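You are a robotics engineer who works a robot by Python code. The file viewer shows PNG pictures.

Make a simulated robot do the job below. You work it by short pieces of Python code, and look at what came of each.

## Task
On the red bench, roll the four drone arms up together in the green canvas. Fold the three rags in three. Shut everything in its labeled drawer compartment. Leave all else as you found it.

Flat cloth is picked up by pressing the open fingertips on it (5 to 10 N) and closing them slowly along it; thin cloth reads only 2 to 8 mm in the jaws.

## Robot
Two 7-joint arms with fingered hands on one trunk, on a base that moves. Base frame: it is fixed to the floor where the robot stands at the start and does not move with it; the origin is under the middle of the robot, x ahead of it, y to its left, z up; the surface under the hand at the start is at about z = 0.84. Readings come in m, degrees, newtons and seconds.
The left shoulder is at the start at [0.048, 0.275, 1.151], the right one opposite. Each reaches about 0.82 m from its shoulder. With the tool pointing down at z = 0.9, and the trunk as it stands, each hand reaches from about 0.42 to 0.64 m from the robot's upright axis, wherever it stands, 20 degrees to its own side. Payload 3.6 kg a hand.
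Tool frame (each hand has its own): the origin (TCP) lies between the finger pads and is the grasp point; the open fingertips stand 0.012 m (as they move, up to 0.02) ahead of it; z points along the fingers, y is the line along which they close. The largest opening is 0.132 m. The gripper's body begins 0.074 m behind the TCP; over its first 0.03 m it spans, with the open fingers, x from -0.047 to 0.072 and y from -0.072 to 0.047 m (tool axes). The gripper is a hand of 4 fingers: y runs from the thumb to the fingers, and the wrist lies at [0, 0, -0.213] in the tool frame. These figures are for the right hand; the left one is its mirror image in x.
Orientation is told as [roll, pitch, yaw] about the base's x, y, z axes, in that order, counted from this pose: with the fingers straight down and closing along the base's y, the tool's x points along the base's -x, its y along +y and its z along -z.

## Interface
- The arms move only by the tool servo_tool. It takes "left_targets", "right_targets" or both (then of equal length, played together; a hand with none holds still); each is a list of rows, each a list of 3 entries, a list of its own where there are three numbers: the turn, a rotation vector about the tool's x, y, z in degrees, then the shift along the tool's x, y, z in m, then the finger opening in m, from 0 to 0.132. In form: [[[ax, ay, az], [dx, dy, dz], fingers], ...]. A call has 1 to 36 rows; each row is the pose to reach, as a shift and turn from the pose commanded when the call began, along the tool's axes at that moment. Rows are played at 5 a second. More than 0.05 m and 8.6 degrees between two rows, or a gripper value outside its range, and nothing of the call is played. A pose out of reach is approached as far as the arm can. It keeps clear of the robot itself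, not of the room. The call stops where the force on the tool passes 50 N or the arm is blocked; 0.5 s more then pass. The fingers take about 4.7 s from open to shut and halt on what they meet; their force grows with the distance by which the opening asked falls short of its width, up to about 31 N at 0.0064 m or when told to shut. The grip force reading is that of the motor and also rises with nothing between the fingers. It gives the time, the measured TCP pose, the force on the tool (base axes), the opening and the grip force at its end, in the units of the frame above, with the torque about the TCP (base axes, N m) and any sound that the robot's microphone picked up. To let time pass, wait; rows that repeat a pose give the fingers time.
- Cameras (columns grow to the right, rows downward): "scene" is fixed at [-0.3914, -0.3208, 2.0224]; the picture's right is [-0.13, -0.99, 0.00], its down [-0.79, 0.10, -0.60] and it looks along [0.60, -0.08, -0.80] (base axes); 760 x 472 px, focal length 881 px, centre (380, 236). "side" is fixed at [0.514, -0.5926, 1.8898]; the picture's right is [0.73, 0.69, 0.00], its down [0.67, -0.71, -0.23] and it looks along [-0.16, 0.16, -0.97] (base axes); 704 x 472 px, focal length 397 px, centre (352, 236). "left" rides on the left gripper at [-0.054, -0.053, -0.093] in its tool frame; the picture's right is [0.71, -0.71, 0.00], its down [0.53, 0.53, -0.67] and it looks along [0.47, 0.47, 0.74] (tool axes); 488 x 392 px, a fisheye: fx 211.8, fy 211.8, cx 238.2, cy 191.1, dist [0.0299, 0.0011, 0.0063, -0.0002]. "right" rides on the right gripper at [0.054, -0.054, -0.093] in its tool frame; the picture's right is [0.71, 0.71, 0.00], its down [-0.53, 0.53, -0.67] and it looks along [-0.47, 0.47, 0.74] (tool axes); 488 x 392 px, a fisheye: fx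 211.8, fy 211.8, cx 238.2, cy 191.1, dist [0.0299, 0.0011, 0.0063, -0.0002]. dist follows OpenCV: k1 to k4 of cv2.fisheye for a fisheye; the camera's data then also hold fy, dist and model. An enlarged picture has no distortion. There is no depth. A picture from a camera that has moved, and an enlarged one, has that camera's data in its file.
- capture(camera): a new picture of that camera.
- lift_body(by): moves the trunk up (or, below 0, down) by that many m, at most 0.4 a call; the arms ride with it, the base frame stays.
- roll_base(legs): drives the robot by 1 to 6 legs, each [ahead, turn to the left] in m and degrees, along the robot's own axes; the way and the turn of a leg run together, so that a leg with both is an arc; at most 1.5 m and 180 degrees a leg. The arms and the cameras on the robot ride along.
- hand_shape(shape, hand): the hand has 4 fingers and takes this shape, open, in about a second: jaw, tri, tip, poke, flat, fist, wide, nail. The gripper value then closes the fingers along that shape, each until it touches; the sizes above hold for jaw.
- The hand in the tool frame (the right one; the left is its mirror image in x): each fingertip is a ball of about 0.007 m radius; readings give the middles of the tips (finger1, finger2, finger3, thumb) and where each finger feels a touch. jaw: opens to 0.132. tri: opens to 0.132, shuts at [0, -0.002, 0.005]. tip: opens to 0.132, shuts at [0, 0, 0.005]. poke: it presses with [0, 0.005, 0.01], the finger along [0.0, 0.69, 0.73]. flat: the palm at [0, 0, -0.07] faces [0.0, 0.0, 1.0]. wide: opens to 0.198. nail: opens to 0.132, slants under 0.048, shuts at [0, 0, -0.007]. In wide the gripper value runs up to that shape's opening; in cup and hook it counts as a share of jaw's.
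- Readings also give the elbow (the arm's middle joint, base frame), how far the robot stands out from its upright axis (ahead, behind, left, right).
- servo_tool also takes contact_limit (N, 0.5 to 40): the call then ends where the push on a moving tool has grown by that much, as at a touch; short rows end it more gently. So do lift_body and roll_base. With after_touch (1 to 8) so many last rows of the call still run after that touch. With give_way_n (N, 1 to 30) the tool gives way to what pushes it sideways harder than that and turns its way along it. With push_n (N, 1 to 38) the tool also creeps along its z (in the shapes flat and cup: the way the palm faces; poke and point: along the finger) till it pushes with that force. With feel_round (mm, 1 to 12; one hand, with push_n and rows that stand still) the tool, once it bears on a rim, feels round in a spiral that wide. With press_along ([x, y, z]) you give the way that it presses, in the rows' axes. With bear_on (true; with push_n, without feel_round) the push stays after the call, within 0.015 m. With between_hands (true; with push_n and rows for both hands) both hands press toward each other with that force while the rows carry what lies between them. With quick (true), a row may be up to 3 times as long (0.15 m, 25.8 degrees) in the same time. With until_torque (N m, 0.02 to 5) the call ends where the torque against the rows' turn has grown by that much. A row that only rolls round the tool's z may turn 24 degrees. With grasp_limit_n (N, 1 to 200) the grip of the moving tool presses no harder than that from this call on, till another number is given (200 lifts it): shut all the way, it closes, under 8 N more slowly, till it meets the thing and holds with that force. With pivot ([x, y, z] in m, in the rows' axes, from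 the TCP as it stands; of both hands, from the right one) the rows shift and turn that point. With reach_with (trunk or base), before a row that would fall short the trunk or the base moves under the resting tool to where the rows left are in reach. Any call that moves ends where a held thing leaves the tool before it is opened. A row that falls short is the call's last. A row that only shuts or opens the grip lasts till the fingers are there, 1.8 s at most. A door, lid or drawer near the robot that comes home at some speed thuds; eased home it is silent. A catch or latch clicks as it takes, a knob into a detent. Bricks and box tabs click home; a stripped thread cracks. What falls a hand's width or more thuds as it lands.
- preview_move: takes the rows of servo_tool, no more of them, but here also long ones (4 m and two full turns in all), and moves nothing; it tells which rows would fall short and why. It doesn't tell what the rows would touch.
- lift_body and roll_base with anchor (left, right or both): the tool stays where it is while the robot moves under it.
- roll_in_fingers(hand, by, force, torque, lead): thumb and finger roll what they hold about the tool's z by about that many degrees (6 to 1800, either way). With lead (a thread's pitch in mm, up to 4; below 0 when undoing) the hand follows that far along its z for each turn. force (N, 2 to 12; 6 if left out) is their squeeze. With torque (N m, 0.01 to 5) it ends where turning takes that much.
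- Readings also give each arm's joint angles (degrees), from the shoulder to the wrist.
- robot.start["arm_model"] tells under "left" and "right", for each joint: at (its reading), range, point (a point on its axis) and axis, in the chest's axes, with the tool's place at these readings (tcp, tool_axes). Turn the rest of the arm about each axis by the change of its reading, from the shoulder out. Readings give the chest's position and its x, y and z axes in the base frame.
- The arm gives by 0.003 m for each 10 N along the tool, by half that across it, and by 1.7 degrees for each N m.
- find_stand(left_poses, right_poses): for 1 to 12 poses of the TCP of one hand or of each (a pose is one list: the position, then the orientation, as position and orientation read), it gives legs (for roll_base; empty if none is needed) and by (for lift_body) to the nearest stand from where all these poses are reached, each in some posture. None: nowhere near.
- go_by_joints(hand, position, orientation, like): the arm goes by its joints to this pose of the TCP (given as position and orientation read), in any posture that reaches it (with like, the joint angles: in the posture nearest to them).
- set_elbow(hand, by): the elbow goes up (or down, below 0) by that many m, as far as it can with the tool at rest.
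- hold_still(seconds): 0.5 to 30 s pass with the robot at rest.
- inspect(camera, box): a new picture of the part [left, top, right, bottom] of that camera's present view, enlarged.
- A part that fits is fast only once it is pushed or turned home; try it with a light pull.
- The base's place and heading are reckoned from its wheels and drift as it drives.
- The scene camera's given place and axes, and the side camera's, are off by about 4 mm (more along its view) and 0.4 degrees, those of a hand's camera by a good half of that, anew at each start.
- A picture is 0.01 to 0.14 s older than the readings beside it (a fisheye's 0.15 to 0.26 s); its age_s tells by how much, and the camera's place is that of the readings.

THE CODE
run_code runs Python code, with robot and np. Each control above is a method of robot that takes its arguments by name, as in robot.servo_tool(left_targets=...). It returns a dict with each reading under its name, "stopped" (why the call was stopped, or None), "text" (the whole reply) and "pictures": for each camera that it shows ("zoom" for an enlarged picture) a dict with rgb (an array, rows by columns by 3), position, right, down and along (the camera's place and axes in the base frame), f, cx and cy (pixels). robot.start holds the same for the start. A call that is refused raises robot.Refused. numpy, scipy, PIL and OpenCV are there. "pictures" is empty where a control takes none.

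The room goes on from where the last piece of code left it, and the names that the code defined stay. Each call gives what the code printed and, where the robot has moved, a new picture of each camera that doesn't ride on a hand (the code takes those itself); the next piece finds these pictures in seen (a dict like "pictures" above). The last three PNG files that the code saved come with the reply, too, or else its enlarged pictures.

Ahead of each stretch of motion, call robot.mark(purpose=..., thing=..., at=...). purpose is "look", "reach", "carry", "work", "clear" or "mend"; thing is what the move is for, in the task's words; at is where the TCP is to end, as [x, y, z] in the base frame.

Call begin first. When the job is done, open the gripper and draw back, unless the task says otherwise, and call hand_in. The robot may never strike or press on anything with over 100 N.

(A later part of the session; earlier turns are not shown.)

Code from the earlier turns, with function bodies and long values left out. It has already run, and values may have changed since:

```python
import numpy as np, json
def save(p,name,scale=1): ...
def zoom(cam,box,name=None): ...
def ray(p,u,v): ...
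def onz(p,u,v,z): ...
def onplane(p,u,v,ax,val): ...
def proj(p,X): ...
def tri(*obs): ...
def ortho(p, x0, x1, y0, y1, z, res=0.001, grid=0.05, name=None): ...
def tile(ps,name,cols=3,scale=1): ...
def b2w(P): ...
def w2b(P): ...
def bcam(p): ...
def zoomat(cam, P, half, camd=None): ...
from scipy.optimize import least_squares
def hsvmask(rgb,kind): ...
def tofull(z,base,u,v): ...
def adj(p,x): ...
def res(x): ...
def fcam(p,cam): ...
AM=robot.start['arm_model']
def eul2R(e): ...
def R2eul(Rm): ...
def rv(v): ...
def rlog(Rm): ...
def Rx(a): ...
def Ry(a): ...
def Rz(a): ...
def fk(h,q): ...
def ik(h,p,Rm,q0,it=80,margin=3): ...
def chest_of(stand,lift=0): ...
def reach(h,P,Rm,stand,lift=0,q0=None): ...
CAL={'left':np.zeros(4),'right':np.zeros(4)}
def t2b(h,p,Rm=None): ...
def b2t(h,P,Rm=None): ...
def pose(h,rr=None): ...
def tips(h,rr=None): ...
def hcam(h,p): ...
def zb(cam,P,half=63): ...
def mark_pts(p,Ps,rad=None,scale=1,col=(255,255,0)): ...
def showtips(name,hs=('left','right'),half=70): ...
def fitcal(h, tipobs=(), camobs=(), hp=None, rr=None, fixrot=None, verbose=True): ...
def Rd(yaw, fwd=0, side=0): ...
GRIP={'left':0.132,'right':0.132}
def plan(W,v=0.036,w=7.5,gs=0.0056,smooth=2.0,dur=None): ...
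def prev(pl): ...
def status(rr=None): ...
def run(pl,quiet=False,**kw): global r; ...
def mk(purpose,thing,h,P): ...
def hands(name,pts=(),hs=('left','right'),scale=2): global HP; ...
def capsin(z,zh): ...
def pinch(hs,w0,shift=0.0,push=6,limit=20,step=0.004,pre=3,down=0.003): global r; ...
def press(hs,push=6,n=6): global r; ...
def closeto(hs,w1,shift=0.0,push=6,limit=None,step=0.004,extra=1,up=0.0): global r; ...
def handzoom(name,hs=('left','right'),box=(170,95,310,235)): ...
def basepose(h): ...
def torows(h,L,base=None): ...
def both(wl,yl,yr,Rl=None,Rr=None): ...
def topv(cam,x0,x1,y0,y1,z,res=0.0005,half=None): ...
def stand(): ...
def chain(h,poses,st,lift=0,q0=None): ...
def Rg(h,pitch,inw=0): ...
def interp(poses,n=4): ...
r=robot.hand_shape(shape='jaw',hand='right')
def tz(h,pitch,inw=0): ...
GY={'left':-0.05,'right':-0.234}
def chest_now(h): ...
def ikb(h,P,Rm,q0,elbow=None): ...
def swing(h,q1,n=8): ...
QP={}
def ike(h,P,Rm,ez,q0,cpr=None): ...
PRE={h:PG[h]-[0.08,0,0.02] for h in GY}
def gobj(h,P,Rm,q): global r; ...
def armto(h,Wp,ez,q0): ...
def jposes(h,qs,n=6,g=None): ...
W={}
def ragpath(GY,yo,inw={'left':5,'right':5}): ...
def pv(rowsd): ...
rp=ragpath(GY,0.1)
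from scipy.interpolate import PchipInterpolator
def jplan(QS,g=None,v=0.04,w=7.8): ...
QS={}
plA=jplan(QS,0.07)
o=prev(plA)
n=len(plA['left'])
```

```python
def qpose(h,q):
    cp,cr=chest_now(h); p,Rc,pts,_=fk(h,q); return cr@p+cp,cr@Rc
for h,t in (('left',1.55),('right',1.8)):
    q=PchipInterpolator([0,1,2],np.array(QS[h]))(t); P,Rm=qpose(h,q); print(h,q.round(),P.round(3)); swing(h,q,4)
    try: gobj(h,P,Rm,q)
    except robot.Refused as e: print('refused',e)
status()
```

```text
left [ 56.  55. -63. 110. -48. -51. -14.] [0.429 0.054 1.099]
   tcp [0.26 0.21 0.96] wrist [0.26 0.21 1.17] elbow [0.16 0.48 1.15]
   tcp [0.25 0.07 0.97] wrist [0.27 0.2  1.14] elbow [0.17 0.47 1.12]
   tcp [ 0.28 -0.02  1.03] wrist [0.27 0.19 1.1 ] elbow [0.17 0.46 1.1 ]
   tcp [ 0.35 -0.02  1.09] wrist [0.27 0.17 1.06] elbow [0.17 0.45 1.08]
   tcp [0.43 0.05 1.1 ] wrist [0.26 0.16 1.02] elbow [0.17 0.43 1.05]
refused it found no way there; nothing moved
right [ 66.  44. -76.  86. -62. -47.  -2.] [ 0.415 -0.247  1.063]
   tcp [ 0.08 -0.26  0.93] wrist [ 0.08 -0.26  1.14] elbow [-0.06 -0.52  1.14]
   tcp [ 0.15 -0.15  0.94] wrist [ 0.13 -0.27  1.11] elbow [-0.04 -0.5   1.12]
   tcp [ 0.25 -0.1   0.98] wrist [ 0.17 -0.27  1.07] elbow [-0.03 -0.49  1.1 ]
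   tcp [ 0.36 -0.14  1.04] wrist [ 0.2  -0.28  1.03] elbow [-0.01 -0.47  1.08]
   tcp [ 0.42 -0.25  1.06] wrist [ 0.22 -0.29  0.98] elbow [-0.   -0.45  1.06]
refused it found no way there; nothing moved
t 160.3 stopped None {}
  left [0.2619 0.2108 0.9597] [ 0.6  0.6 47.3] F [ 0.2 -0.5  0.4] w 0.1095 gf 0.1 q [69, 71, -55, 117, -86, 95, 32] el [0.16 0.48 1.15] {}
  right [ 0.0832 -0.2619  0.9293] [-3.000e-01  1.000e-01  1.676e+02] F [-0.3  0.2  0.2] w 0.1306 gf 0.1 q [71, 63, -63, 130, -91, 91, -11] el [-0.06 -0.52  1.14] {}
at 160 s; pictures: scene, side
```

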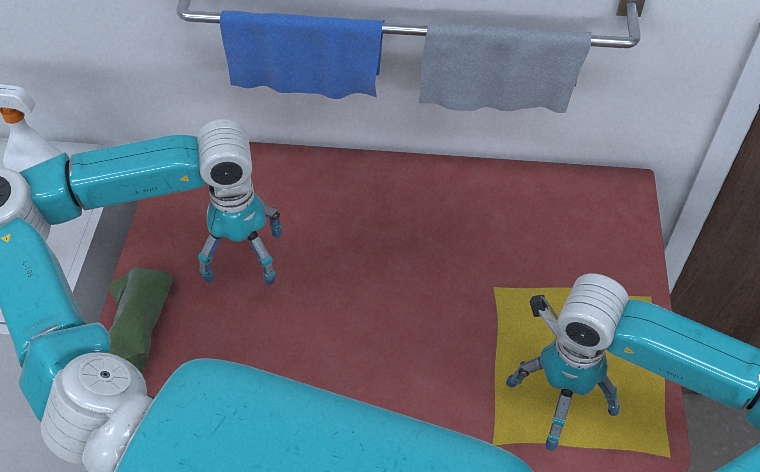

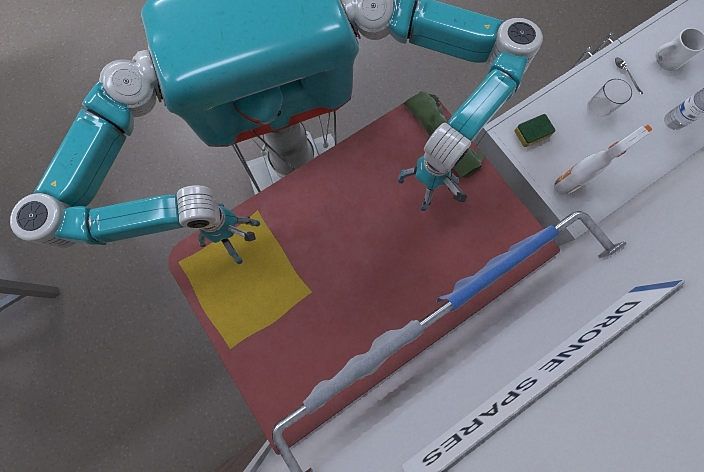

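```python
k=12
part={h:L[:k] for h,L in plA.items()}
o=prev(part); print([part[h][-1][0].round(2) for h in part])
if 'every row' in o['text']: run(part)
```

```text
12 rows: every row is in reach
left fingertips at the last pose, as now bent (base frame): [[0.411, -0.392, 0.991], [0.324, -0.384, 0.987], [0.318, -0.403, 1.072], [0.405, -0.412, 1.076]]
right fingertips at the last pose, as now bent (base frame): [[0.378, -0.646, 0.987], [0.312, -0.583, 0.941], [0.298, -0.531, 1.029], [0.365, -0.594, 1.075]]
[array([0.26, 0.04, 1.03]), array([ 0.27, -0.16,  1.01])]
t 163.6 stopped None {"left joints allow a turn about the tool's z of": [190.0, -290.0], "right joints allow a turn about the tool's z of": [180.0, -170.0]}
  left [0.2616 0.0427 1.032 ] [-72.7  40.8  19.9] F [ 0.2  2.1 -0.3] w 0.0847 gf 0.1 q [35, 63, -31, 124, -82, 29, 18] el [0.11 0.5  1.02] {"left joints allow a turn about the tool's z of": [190.0, -290.0]}
  right [ 0.2738 -0.1584  1.0146] [-75.1 -16.6 138.7] F [0.4 1.3 0.2] w 0.0921 gf 0.0 q [45, 49, -39, 110, -92, 31, -3] el [-0.08 -0.49  1.01] {"right joints allow a turn about the tool's z of": [180.0, -170.0]}
at 164 s; pictures: scene, side
```

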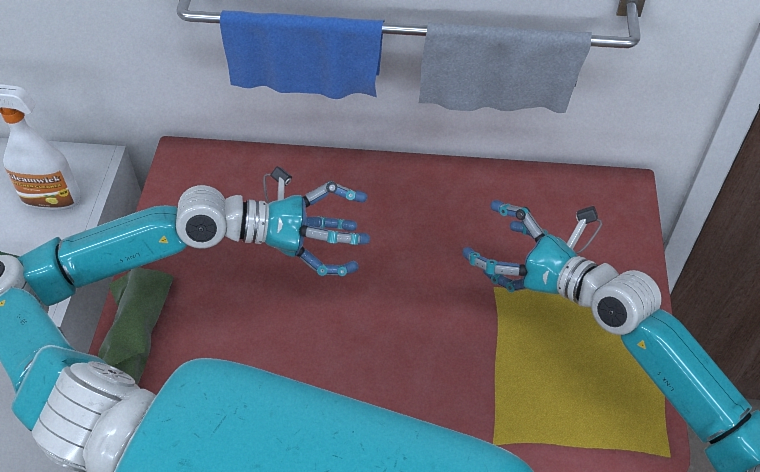

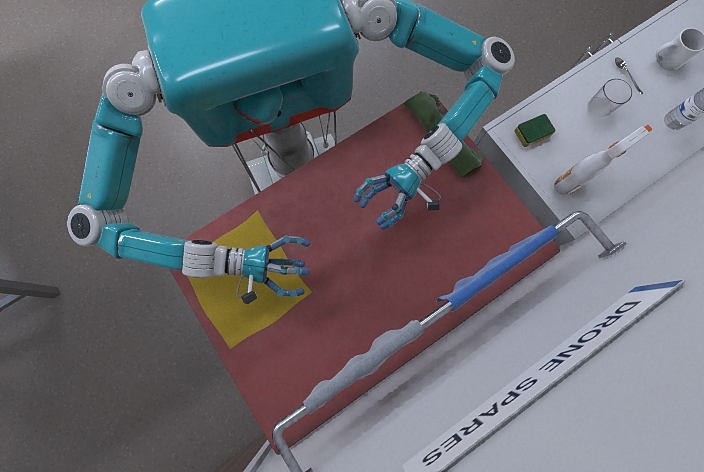

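```python
for h in ('right','left'):
    for t in (2.0,1.7,1.45):
        q=PchipInterpolator([0,1,2],np.array(QS[h]))(t); P,Rm=qpose(h,q)
        try: gobj(h,P,Rm,q); print(h,t,'went'); break
        except robot.Refused as e: print(h,t,'refused',e)
status()
```

```text
right 2.0 refused it found no way there; nothing moved
right 1.7 refused it found no way there; nothing moved
right 1.45 went
left 2.0 refused it found no way there; nothing moved
left 1.7 refused it found no way there; nothing moved
left 1.45 went
t 168.3 stopped None {}
  left [0.4082 0.0621 1.1129] [-120.2   46.2   27. ] F [-0.7  2.2 -1.9] w 0.0851 gf 0.1 q [77, 66, -90, 115, -51, -57, 6] el [0.18 0.45 1.15] {}
  right [ 0.3824 -0.2392  1.0735] [-106.8  -31.1  123.8] F [ 0.5  1.4 -0.2] w 0.0921 gf 0.1 q [70, 54, -79, 96, -67, -34, 1] el [-0.03 -0.49  1.1 ] {}
at 168 s; pictures: scene, side
```

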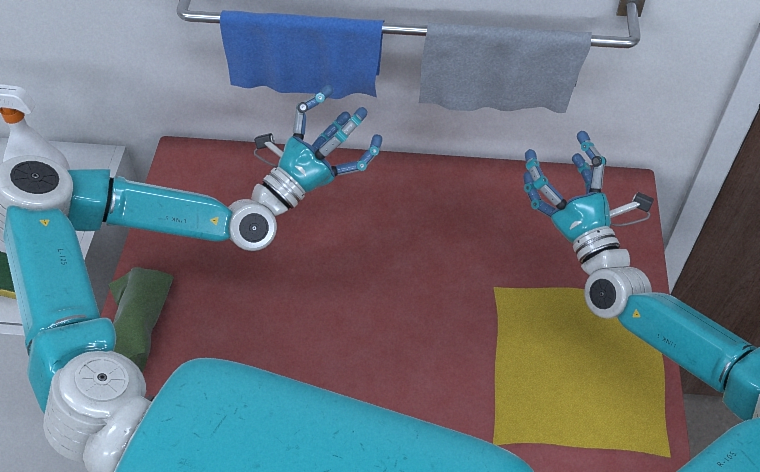

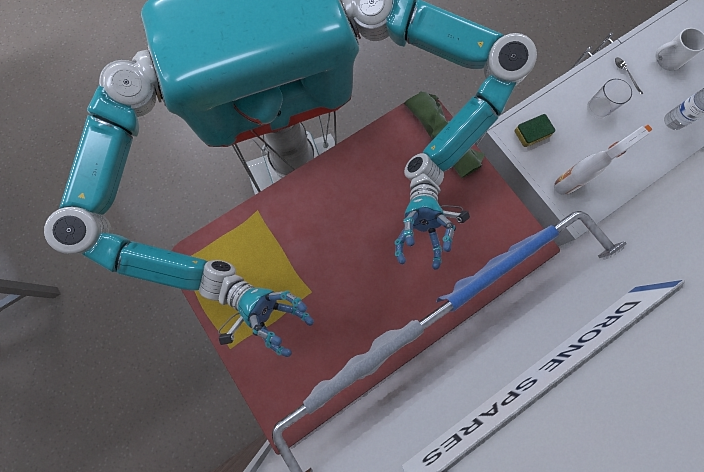

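```python
pl=plan({h:[([0.43,GY[h],1.06],Rg(h,117,8),0.07),([0.462,GY[h],1.055],Rg(h,120,5),0.07)] for h in GY},v=[0.03,0.015],smooth=1.5)
o=prev(pl)
if 'every row' in o['text']:
    run(pl); rp=ragpath(GY,0.1); prev(plan({h:rp[h][1:] for h in rp}))
    showtips('a.png',half=70); hands('b.png',[[0.5,-0.028,1.057],[0.5,-0.255,1.058],[0.5005,0.0378,1.0623]])
```

```text
9 rows: every row is in reach
left fingertips at the last pose, as now bent (base frame): [[0.57, -0.503, 1.029], [0.548, -0.569, 1.029], [0.516, -0.558, 1.09], [0.537, -0.492, 1.089]]
right fingertips at the last pose, as now bent (base frame): [[0.517, -0.749, 1.02], [0.529, -0.675, 1.021], [0.492, -0.67, 1.086], [0.479, -0.745, 1.086]]
t 170.7 stopped None {"left joints allow a turn about the tool's z of": [190.0, -200.0], "right joints allow a turn about the tool's z of": [160.0, -190.0]}
  left [ 0.4617 -0.0498  1.0551] [-128.8   37.8   58.7] F [-1.3  2.  -2.6] w 0.0707 gf 0.1 q [75, 21, -87, 71, -42, -88, -21] el [0.21 0.23 1.05] {"left joints allow a turn about the tool's z of": [190.0, -200.0]}
  right [ 0.4619 -0.2339  1.0556] [-129.3  -37.8  121.6] F [-0.1  1.2 -0.6] w 0.0699 gf 0.1 q [66, 28, -74, 64, -74, -53, 8] el [ 0.03 -0.38  1.03] {"right joints allow a turn about the tool's z of": [160.0, -190.0]}
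28 rows: every row is in reach
left fingertips at the last pose, as now bent (base frame): [[0.247, -0.329, 0.88], [0.234, -0.387, 0.88], [0.283, -0.398, 0.851], [0.297, -0.341, 0.851]]
right fingertips at the last pose, as now bent (base frame): [[0.196, -0.563, 0.875], [0.209, -0.506, 0.875], [0.259, -0.518, 0.846], [0.245, -0.576, 0.846]]
at 171 s; pictures: scene, side, a.png, b.png
```

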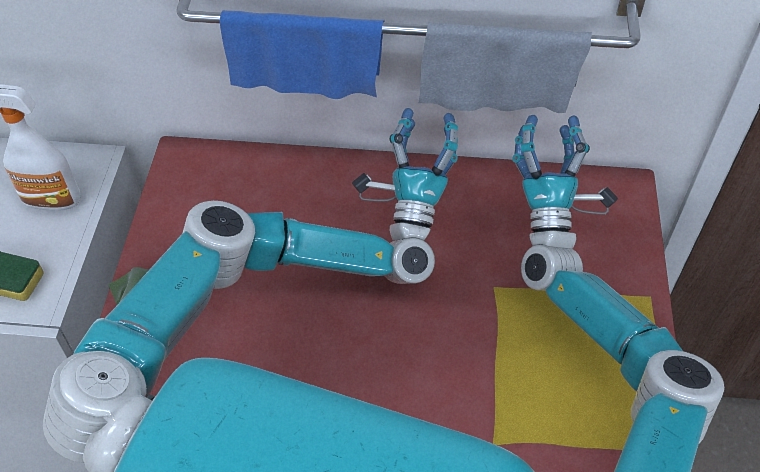

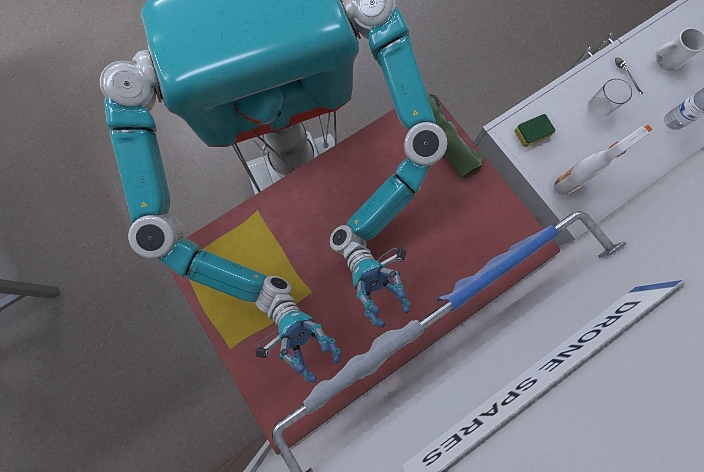

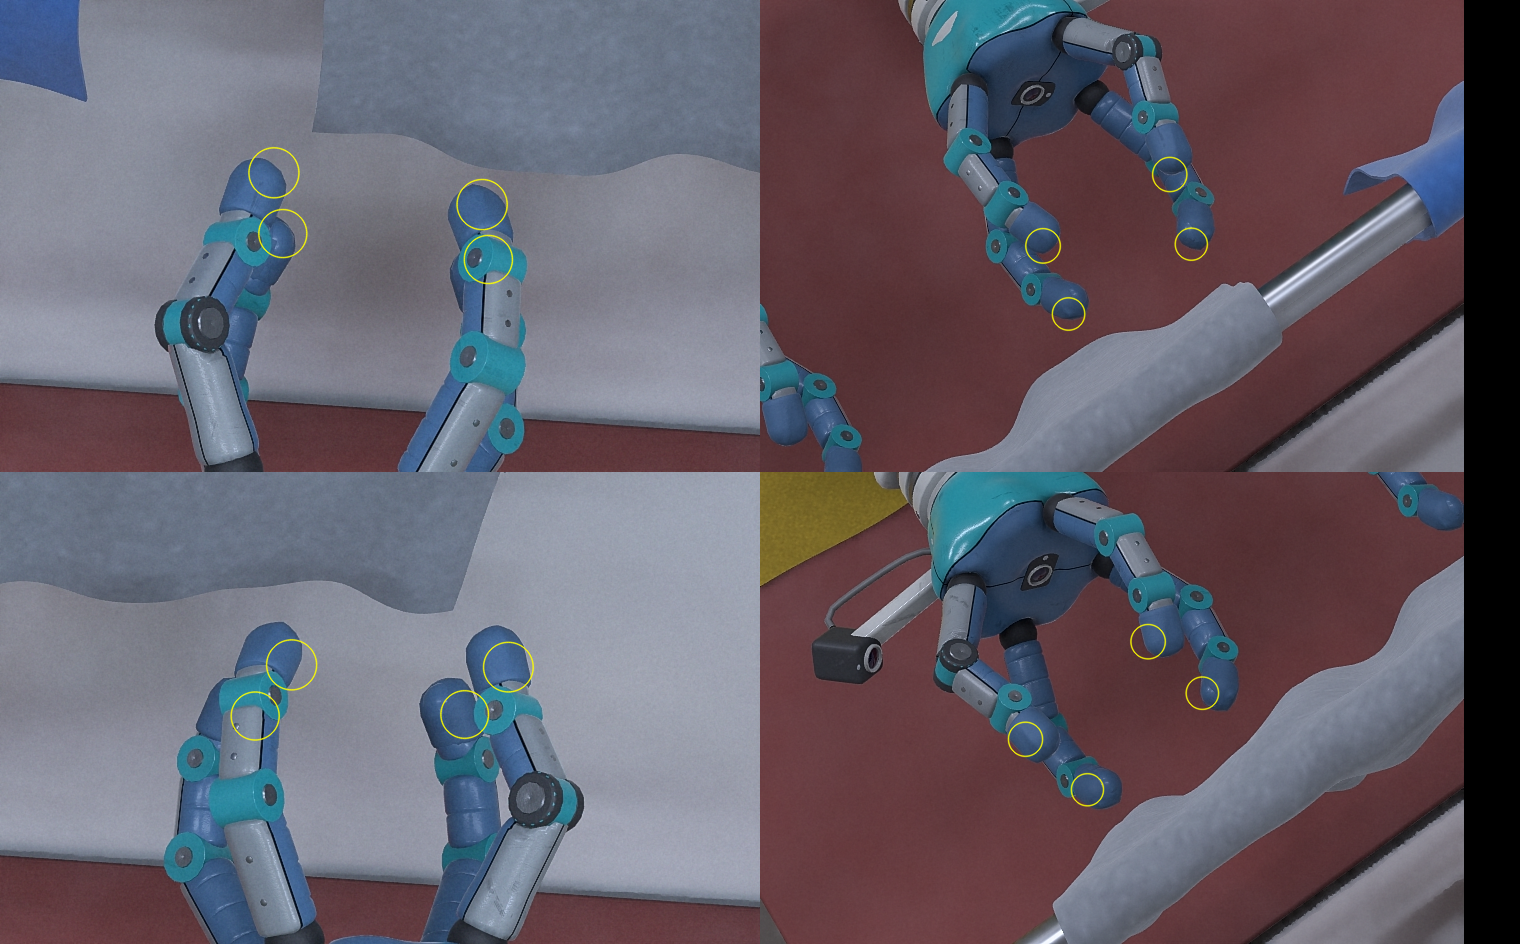

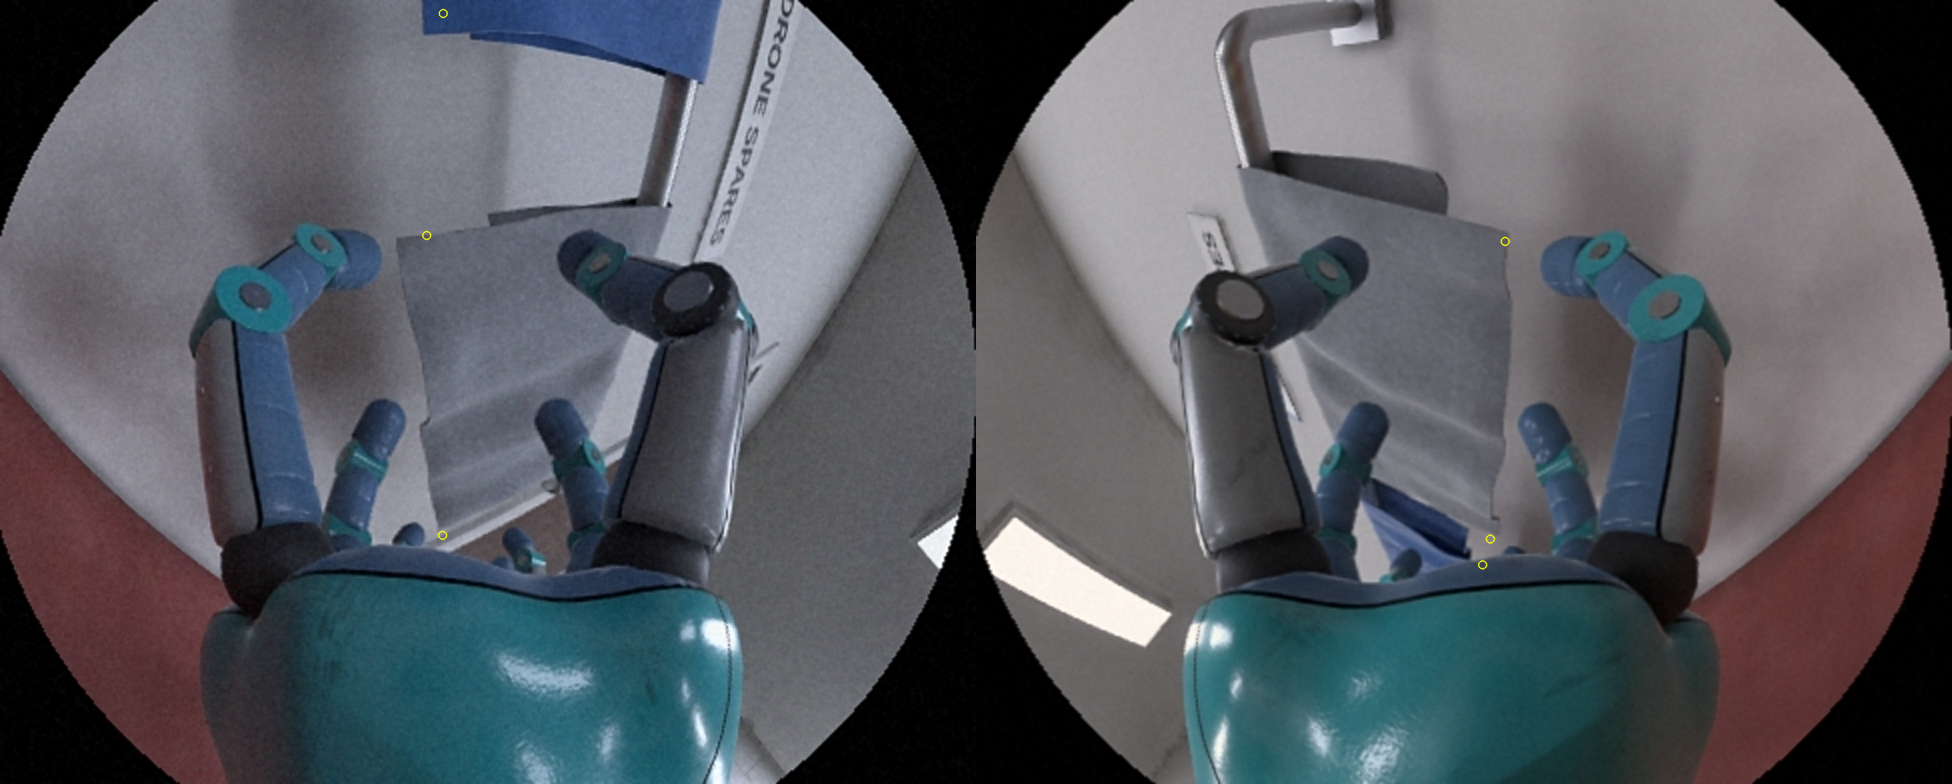

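```python
Z={(h,c):zb(c,pose(h)[0],70) for h in ('left','right') for c in ('scene','side')}
tl=[(Z['left','scene'],*p) for p in [(259,185),(480,208),(270,242)]]+[(Z['left','side'],*p) for p in [(408,148),(276,229),(307,298),(433,229)]]
tr=[(Z['right','scene'],*p) for p in [(275,176),(496,180),(446,232)]]+[(Z['right','side'],*p) for p in [(400,168),(460,220),(276,266),(342,316)]]
CAL_TABLE={h:CAL[h].copy() for h in CAL}; print(CAL_TABLE)
CAL['left']=fitcal('left',tl,fixrot=CAL['left'][3]); CAL['right']=fitcal('right',tr,fixrot=CAL['right'][3])
hl=hcam('left',HP['left']); hr=hcam('right',HP['right'])
print('LL',tri((hl,397/2,239/2),(Z['left','scene'],312,132)),tri((hl,397/2,239/2),(hr,(1498-976)/2,519/2)))
print('LR',tri((hr,(1508-976)/2,234/2),(Z['right','scene'],453,610-472)))
print('blue LR',tri((hl,423/2,35/2),(Z['left','scene'],87,101)))
print(pose('left')[0],pose('right')[0]); tile([Z['left','scene']],'a.png',1)
```

```text
{'left': array([ 0.00334367,  0.01245374, -0.00115285,  0.56264772]), 'right': array([3.41600006e-04, 1.21531018e-02, 5.54463200e-03, 4.50883803e-01])}
left [-0.0034  0.0153  0.0025  0.5629] rms 1.42
right [0.0028 0.0171 0.0082 0.4509] rms 0.84
LL (array([ 0.50215732, -0.02813408,  1.05399691]), [0.0005200342206228242, 0.0005200342206229709]) (array([ 0.51431072, -0.03538406,  1.05909697]), [0.0009844825838278544, 0.0009844825838277041])
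LR (array([ 0.49941387, -0.25463114,  1.05860855]), [0.0001609131510457646, 0.00016091315104568973])
blue LR (array([0.49945057, 0.03591351, 1.06300703]), [0.0010805082441614094, 0.0010805082441614144])
[ 0.45494256 -0.04690543  1.05884725] [ 0.4643444  -0.22893339  1.05833317]
at 171 s; pictures: a.png
```

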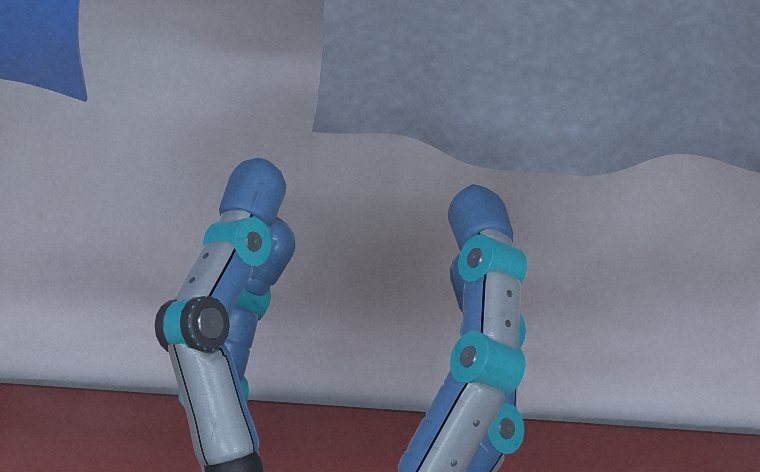

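```python
GY={'left':-0.052,'right':-0.232}; GX={'left':0.505,'right':0.502}; GZ={'left':1.069,'right':1.072}
pl=plan({h:[([GX[h]-0.004,GY[h],GZ[h]-0.012],None,0.07),([GX[h]-0.002,GY[h],GZ[h]+0.012],None,0.066),([GX[h],GY[h],GZ[h]],None,0.0),(None,None,0.0)] for h in GY},v=0.012,smooth=1,dur=[0,0,0,4])
run(pl,grasp_limit_n=8); print(r['left_fingertips'],r['right_fingertips'])
tile([zb('scene',[0.5,-0.14,1.08],110),zb('side',[0.48,-0.14,1.08],90)],'a.png',2); hands('b.png')
```

```text
t 173.7 stopped stopped in row 14 (left hand): the held thing left the tool; the commanded pose is now the measured one {"left joints allow a turn about the tool's z of": [190.0, -200.0], "right joints allow a turn about the tool's z of": [150.0, -190.0], 'stopped in row 14 (left hand)': 'the held thing left the tool; the commanded pose is now the measured one'}
  left [ 0.5045 -0.052   1.0736] [-129.    37.8   58.8] F [-1.   1.9 -2.6] w 0.0255 gf 0.1 q [78, 17, -87, 56, -40, -79, -15] el [0.2  0.21 1.07] {"left joints allow a turn about the tool's z of": [190.0, -200.0]}
  right [ 0.5018 -0.2323  1.0766] [-129.2  -37.8  121.6] F [ 0.2  1.4 -0.1] w 0.0263 gf 7.9 q [71, 23, -74, 50, -76, -49, 17] el [ 0.06 -0.35  1.05] {"right joints allow a turn about the tool's z of": [150.0, -190.0]}
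  ! left off target by 0.0047
  ! right off target by 0.0046
[[-0.0147, 0.0, 0.0032], [0.0003, 0.015, 0.0031], [0.0138, -0.0004, 0.0027], [0.0, -0.018, 0.0039]] [[0.0095, 0.0008, 0.001], [0.0002, 0.0104, 0.0003], [-0.0107, 0.0001, 0.0001], [-0.0001, -0.0136, 0.0027]]
at 175 s; pictures: scene, side, a.png, b.png
```

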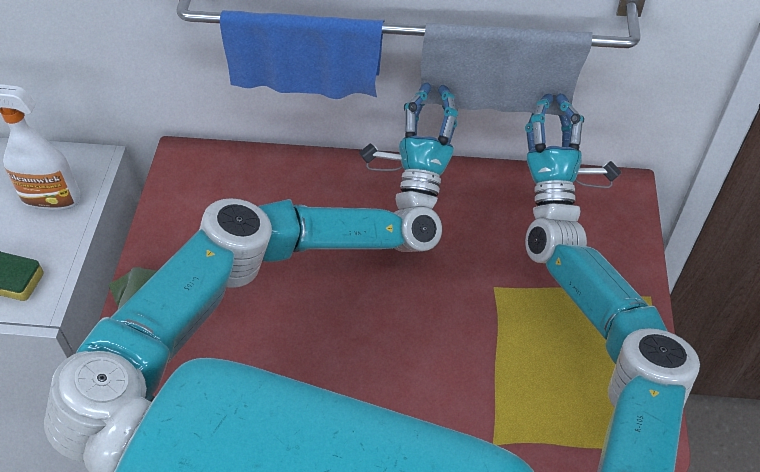

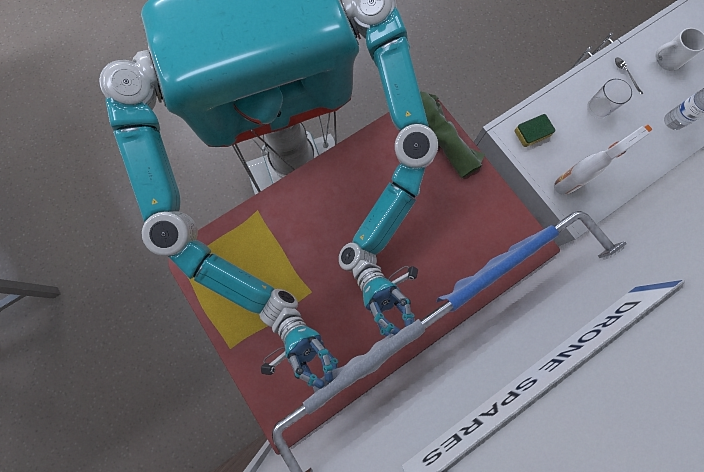

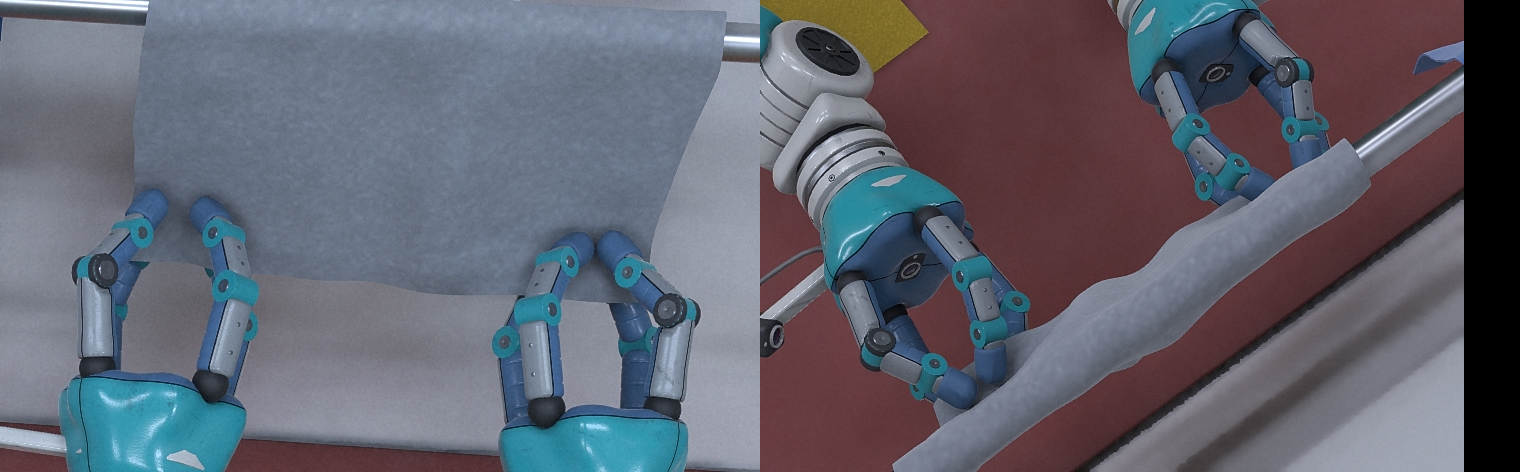

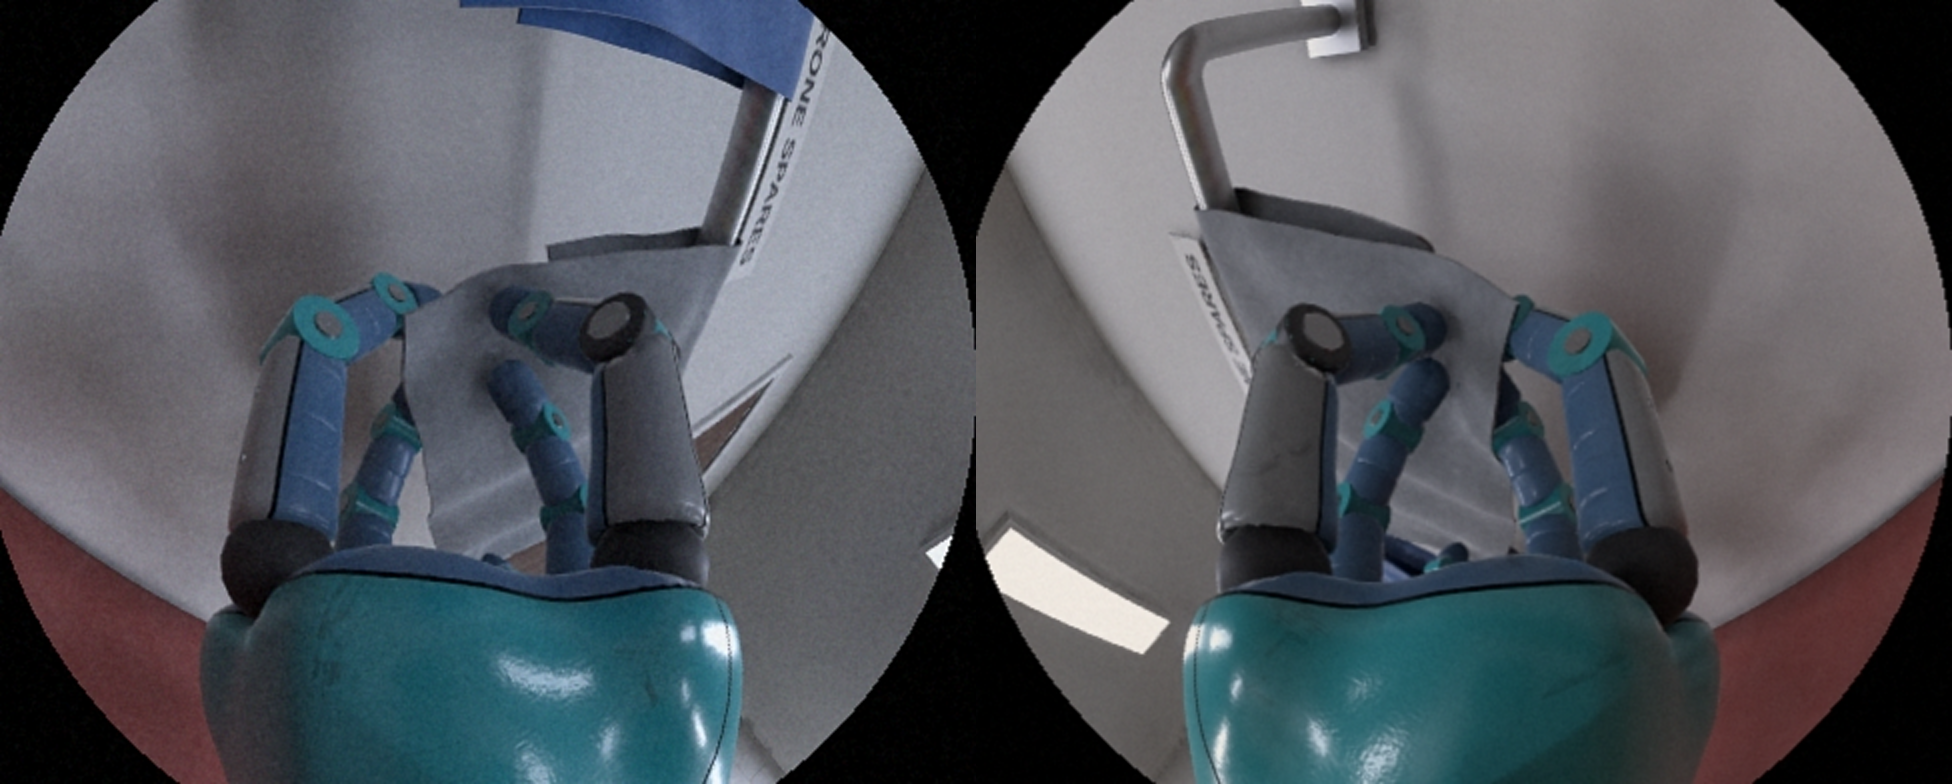

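```python
GRIP.update(left=0.0,right=0.0)
def shut(hs,n=6,**kw):
    global r
    for k in range(3):
        r=robot.servo_tool(**{h+'_targets':[[[0,0,0],[0,0,0],0.0]]*n for h in hs},**kw)
        if not r['stopped']: break
    status(); print(r['left_fingertips'],r['right_fingertips'])
run(plan({h:[([GX[h],GY[h],GZ[h]],None,0.0),(None,None,0.0)] for h in GY},v=0.002,smooth=1,dur=[0,3])); print(r['left_fingertips'],r['right_fingertips'])
tile([zb('scene',[0.5,-0.14,1.08],110)],'c.png',1); handzoom('a.png')
```

```text
t 177.9 stopped None {"left joints allow a turn about the tool's z of": [190.0, -190.0], "right joints allow a turn about the tool's z of": [150.0, -200.0]}
  left [ 0.5047 -0.0525  1.0692] [-129.    37.8   58.8] F [-1.3  2.2 -2.5] w 0.0 gf 7.9 q [78, 16, -88, 55, -41, -79, -14] el [0.19 0.2  1.06] {'left_mean force': [-0.74, 2.39, -2.6], "left joints allow a turn about the tool's z of": [190.0, -190.0]}
  right [ 0.5019 -0.2321  1.0716] [-129.2  -37.8  121.6] F [ 0.1  1.2 -0.7] w 0.0133 gf 8.7 q [71, 22, -74, 49, -77, -50, 18] el [ 0.06 -0.35  1.05] {'right_mean force': [0.25, 1.11, -0.52], "right joints allow a turn about the tool's z of": [150.0, -200.0]}
[[-0.0084, 0.0006, 0.0087], [0.0004, 0.0091, 0.0086], [0.0058, -0.0001, 0.0065], [0.0001, -0.0052, 0.0069]] [[0.0087, -0.0001, 0.0028], [0.0005, 0.0095, 0.0027], [-0.0071, 0.0005, 0.002], [-0.0002, -0.0098, 0.0043]]
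at 178 s; pictures: scene, side, c.png, a.png
```

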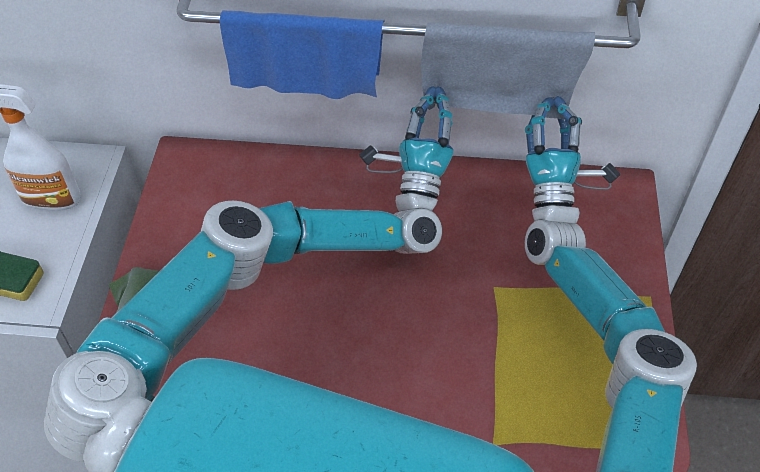

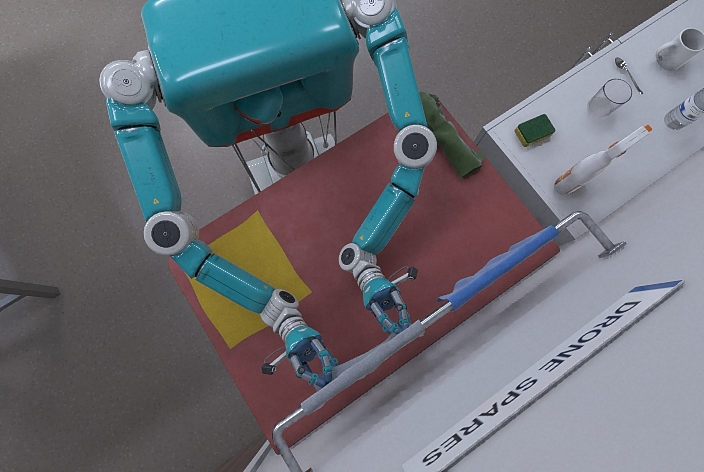

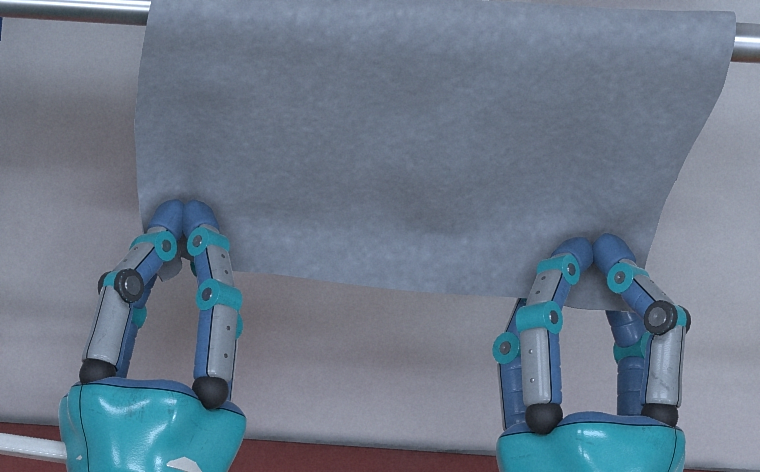

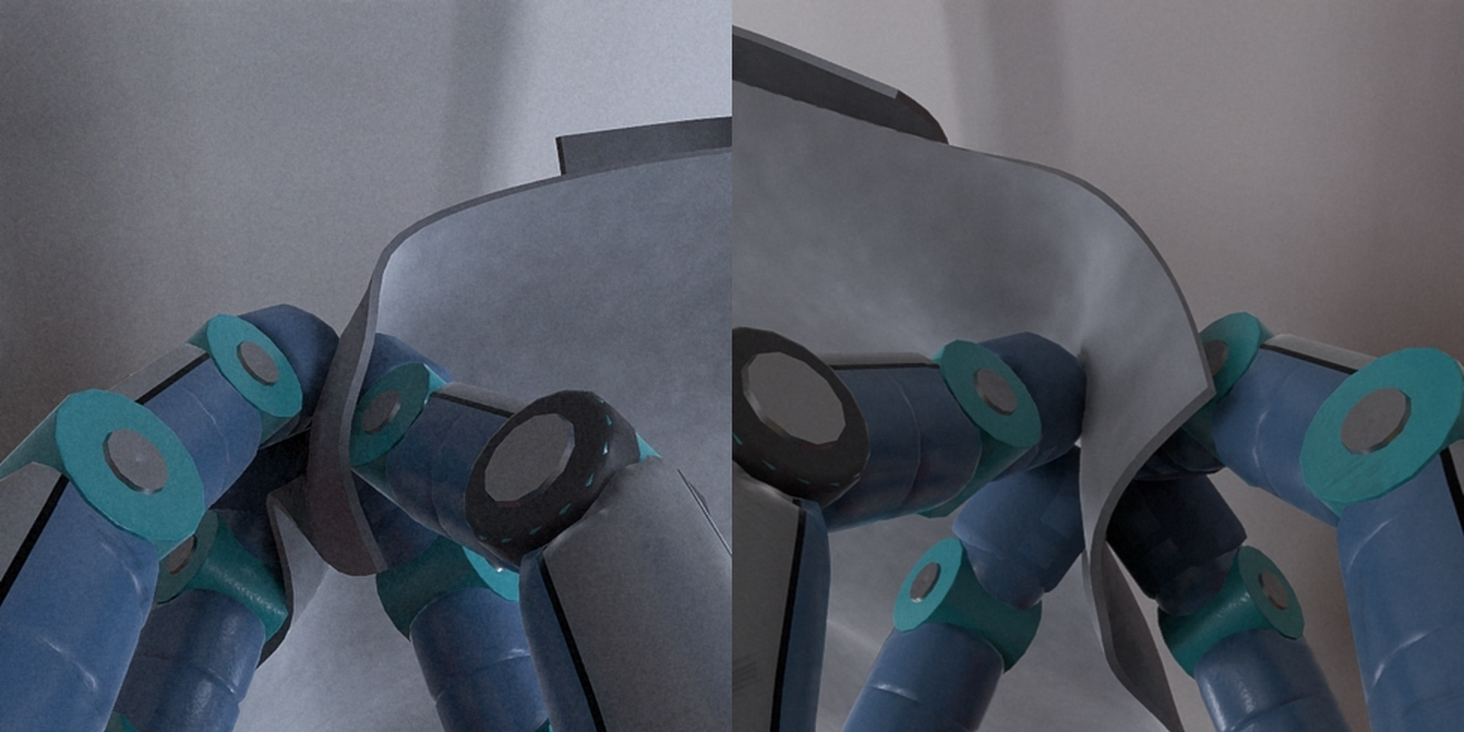

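```python
mk('carry','grey rag','right',[0.25,-0.21,1.125])
def pair(wl,yc,half=0.089,inw=0):
    return {h:[([x,(yc if np.ndim(yc)==0 else yc[i])+s*half,z],Rg(h,p,inw if np.ndim(inw)==0 else inw[i])) for i,(x,z,p) in enumerate(wl)] for h,s in (('left',1),('right',-1))}
pl=plan(pair([(0.46,1.095,110),(0.39,1.12,85),(0.31,1.13,55),(0.25,1.13,32)],[-0.142,-0.14,-0.132,-0.12],inw=[4,2,0,0]),v=0.02,w=6.5,smooth=1.5)
o=prev(pl)
if 'every row' in o['text']: run(pl)
hands('b.png')
```

```text
17 rows: every row is in reach
left fingertips at the last pose, as now bent (base frame): [[0.343, -0.459, 1.117], [0.34, -0.472, 1.117], [0.349, -0.472, 1.124], [0.35, -0.464, 1.124]]
right fingertips at the last pose, as now bent (base frame): [[0.291, -0.645, 1.117], [0.292, -0.632, 1.116], [0.301, -0.636, 1.123], [0.301, -0.649, 1.123]]
t 181.8 stopped None {"left joints allow a turn about the tool's z of": [130.0, -200.0], "right joints allow a turn about the tool's z of": [240.0, -100.0]}
  left [ 0.2499 -0.0312  1.1295] [-23.9  22.1 130.2] F [-0.4 -1.1 -1.4] w 0.0 gf 8.0 q [101, 31, -57, 102, 74, -113, -36] el [0.2  0.24 1.23] {"left joints allow a turn about the tool's z of": [130.0, -200.0]}
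  right [ 0.2499 -0.2095  1.1307] [-23.8 -21.9  49.8] F [-0.1  0.5  0. ] w 0.0133 gf 8.5 q [104, 58, -70, 110, 85, -81, -71] el [-0.02 -0.45  1.27] {"right joints allow a turn about the tool's z of": [240.0, -100.0]}
at 183 s; pictures: scene, side, b.png
```

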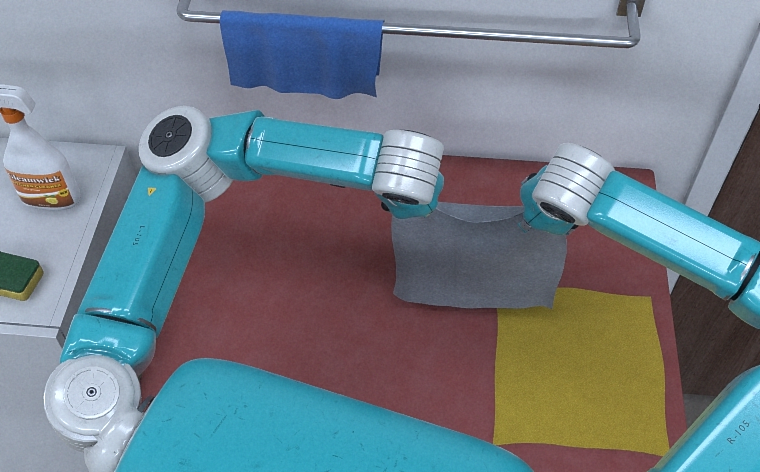

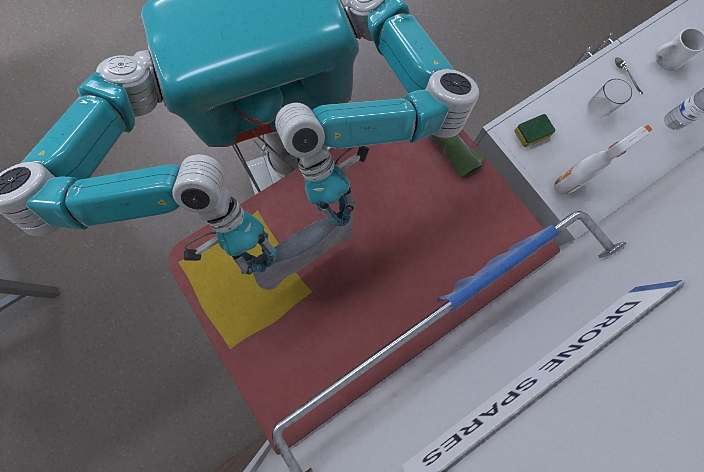

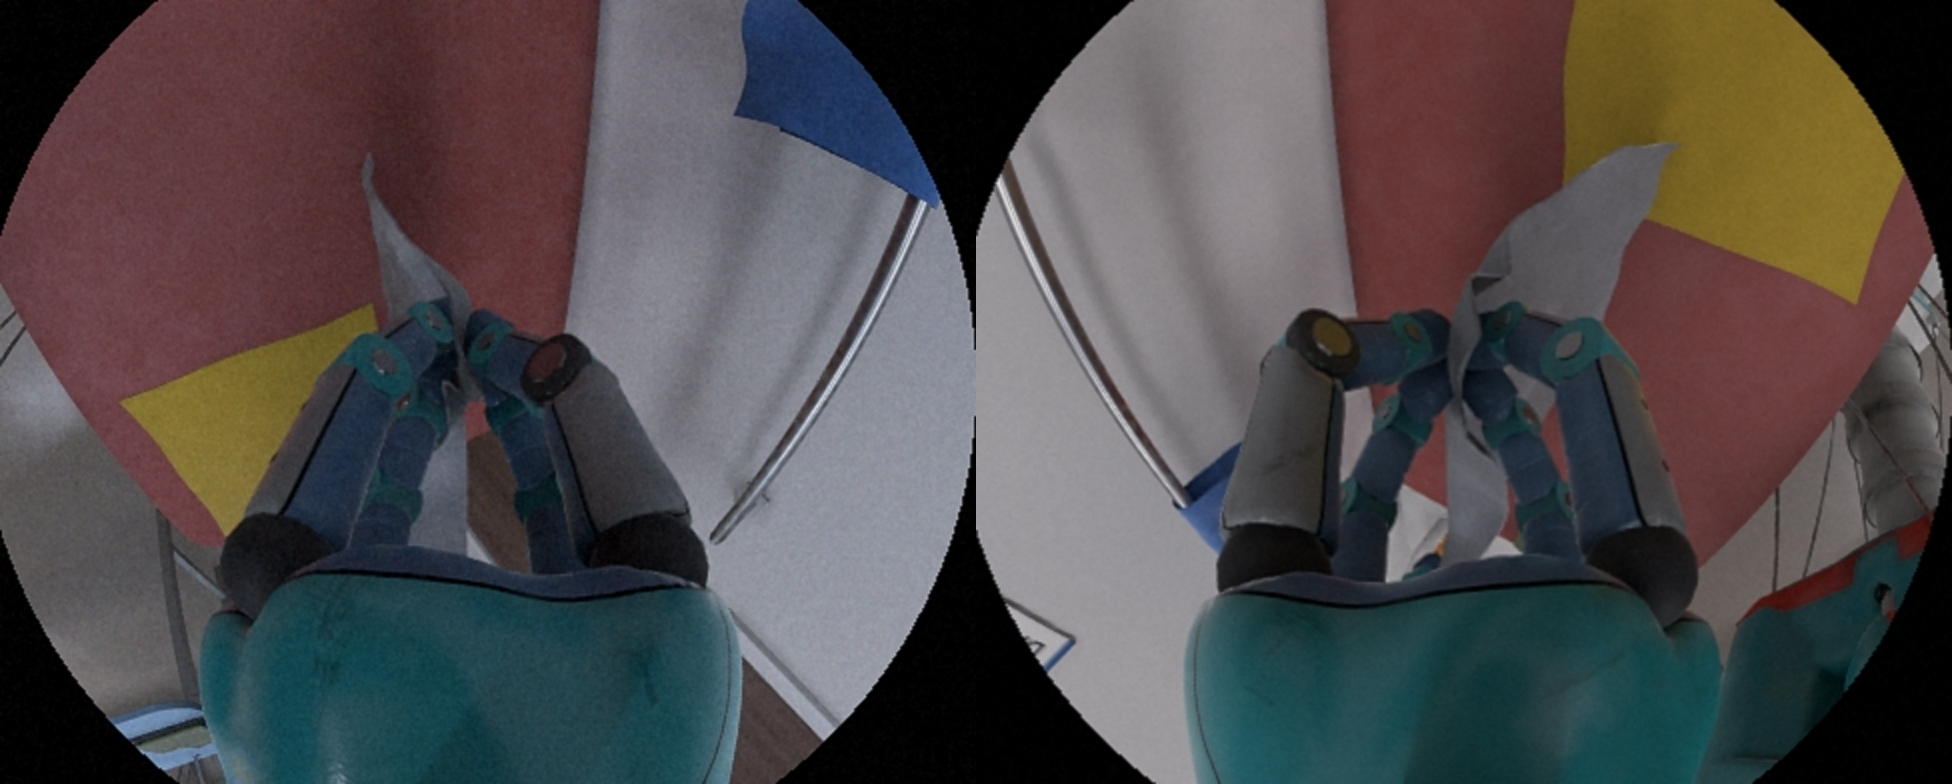

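```python
sc=fcam(seen['scene'],'scene'); print(onplane(sc,394,296,0,0.25),onplane(sc,552,307,0,0.25))
mk('work','grey rag','right',[0.08,-0.13,0.94])
YC=-0.038
pl=plan(pair([(0.285,1.122,28),(0.29,1.112,26),(0.262,1.088,24),(0.17,1.015,16),(0.085,0.942,8)],[-0.06,YC,YC,YC,YC],half=0.092),v=[0.022,0.012,0.016,0.02,0.02],smooth=2)
o=prev(pl)
if 'every row' in o['text']: run(pl)
hands('b.png'); tile([topv('side',0.0,0.35,-0.22,0.14,0.843),topv('scene',0.0,0.35,-0.22,0.14,0.843)],'a.png',2)
```

```text
[ 0.25       -0.01403291  0.8879321 ] [ 0.25       -0.25454457  0.89343923]
22 rows: every row is in reach
left fingertips at the last pose, as now bent (base frame): [[0.198, -0.338, 0.93], [0.195, -0.35, 0.931], [0.206, -0.351, 0.934], [0.206, -0.342, 0.934]]
right fingertips at the last pose, as now bent (base frame): [[0.147, -0.529, 0.93], [0.149, -0.516, 0.929], [0.16, -0.521, 0.932], [0.159, -0.533, 0.931]]
t 189.6 stopped None {"left joints allow a turn about the tool's z of": [160.0, -180.0], "right joints allow a turn about the tool's z of": [210.0, -130.0]}
  left [0.085  0.0541 0.9428] [ -5.8   5.7 134.8] F [-0.1 -0.5  0.1] w 0.0 gf 7.5 q [90, 38, -74, 136, 86, -92, -5] el [0.22 0.29 1.17] {"left joints allow a turn about the tool's z of": [160.0, -180.0]}
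  right [ 0.0859 -0.1289  0.9415] [-6.  -5.8 45.3] F [0.2 0.4 0.1] w 0.0133 gf 8.4 q [93, 43, -80, 132, 84, -82, -41] el [ 0.04 -0.41  1.2 ] {"right joints allow a turn about the tool's z of": [210.0, -130.0]}
at 190 s; pictures: scene, side, b.png, a.png
```

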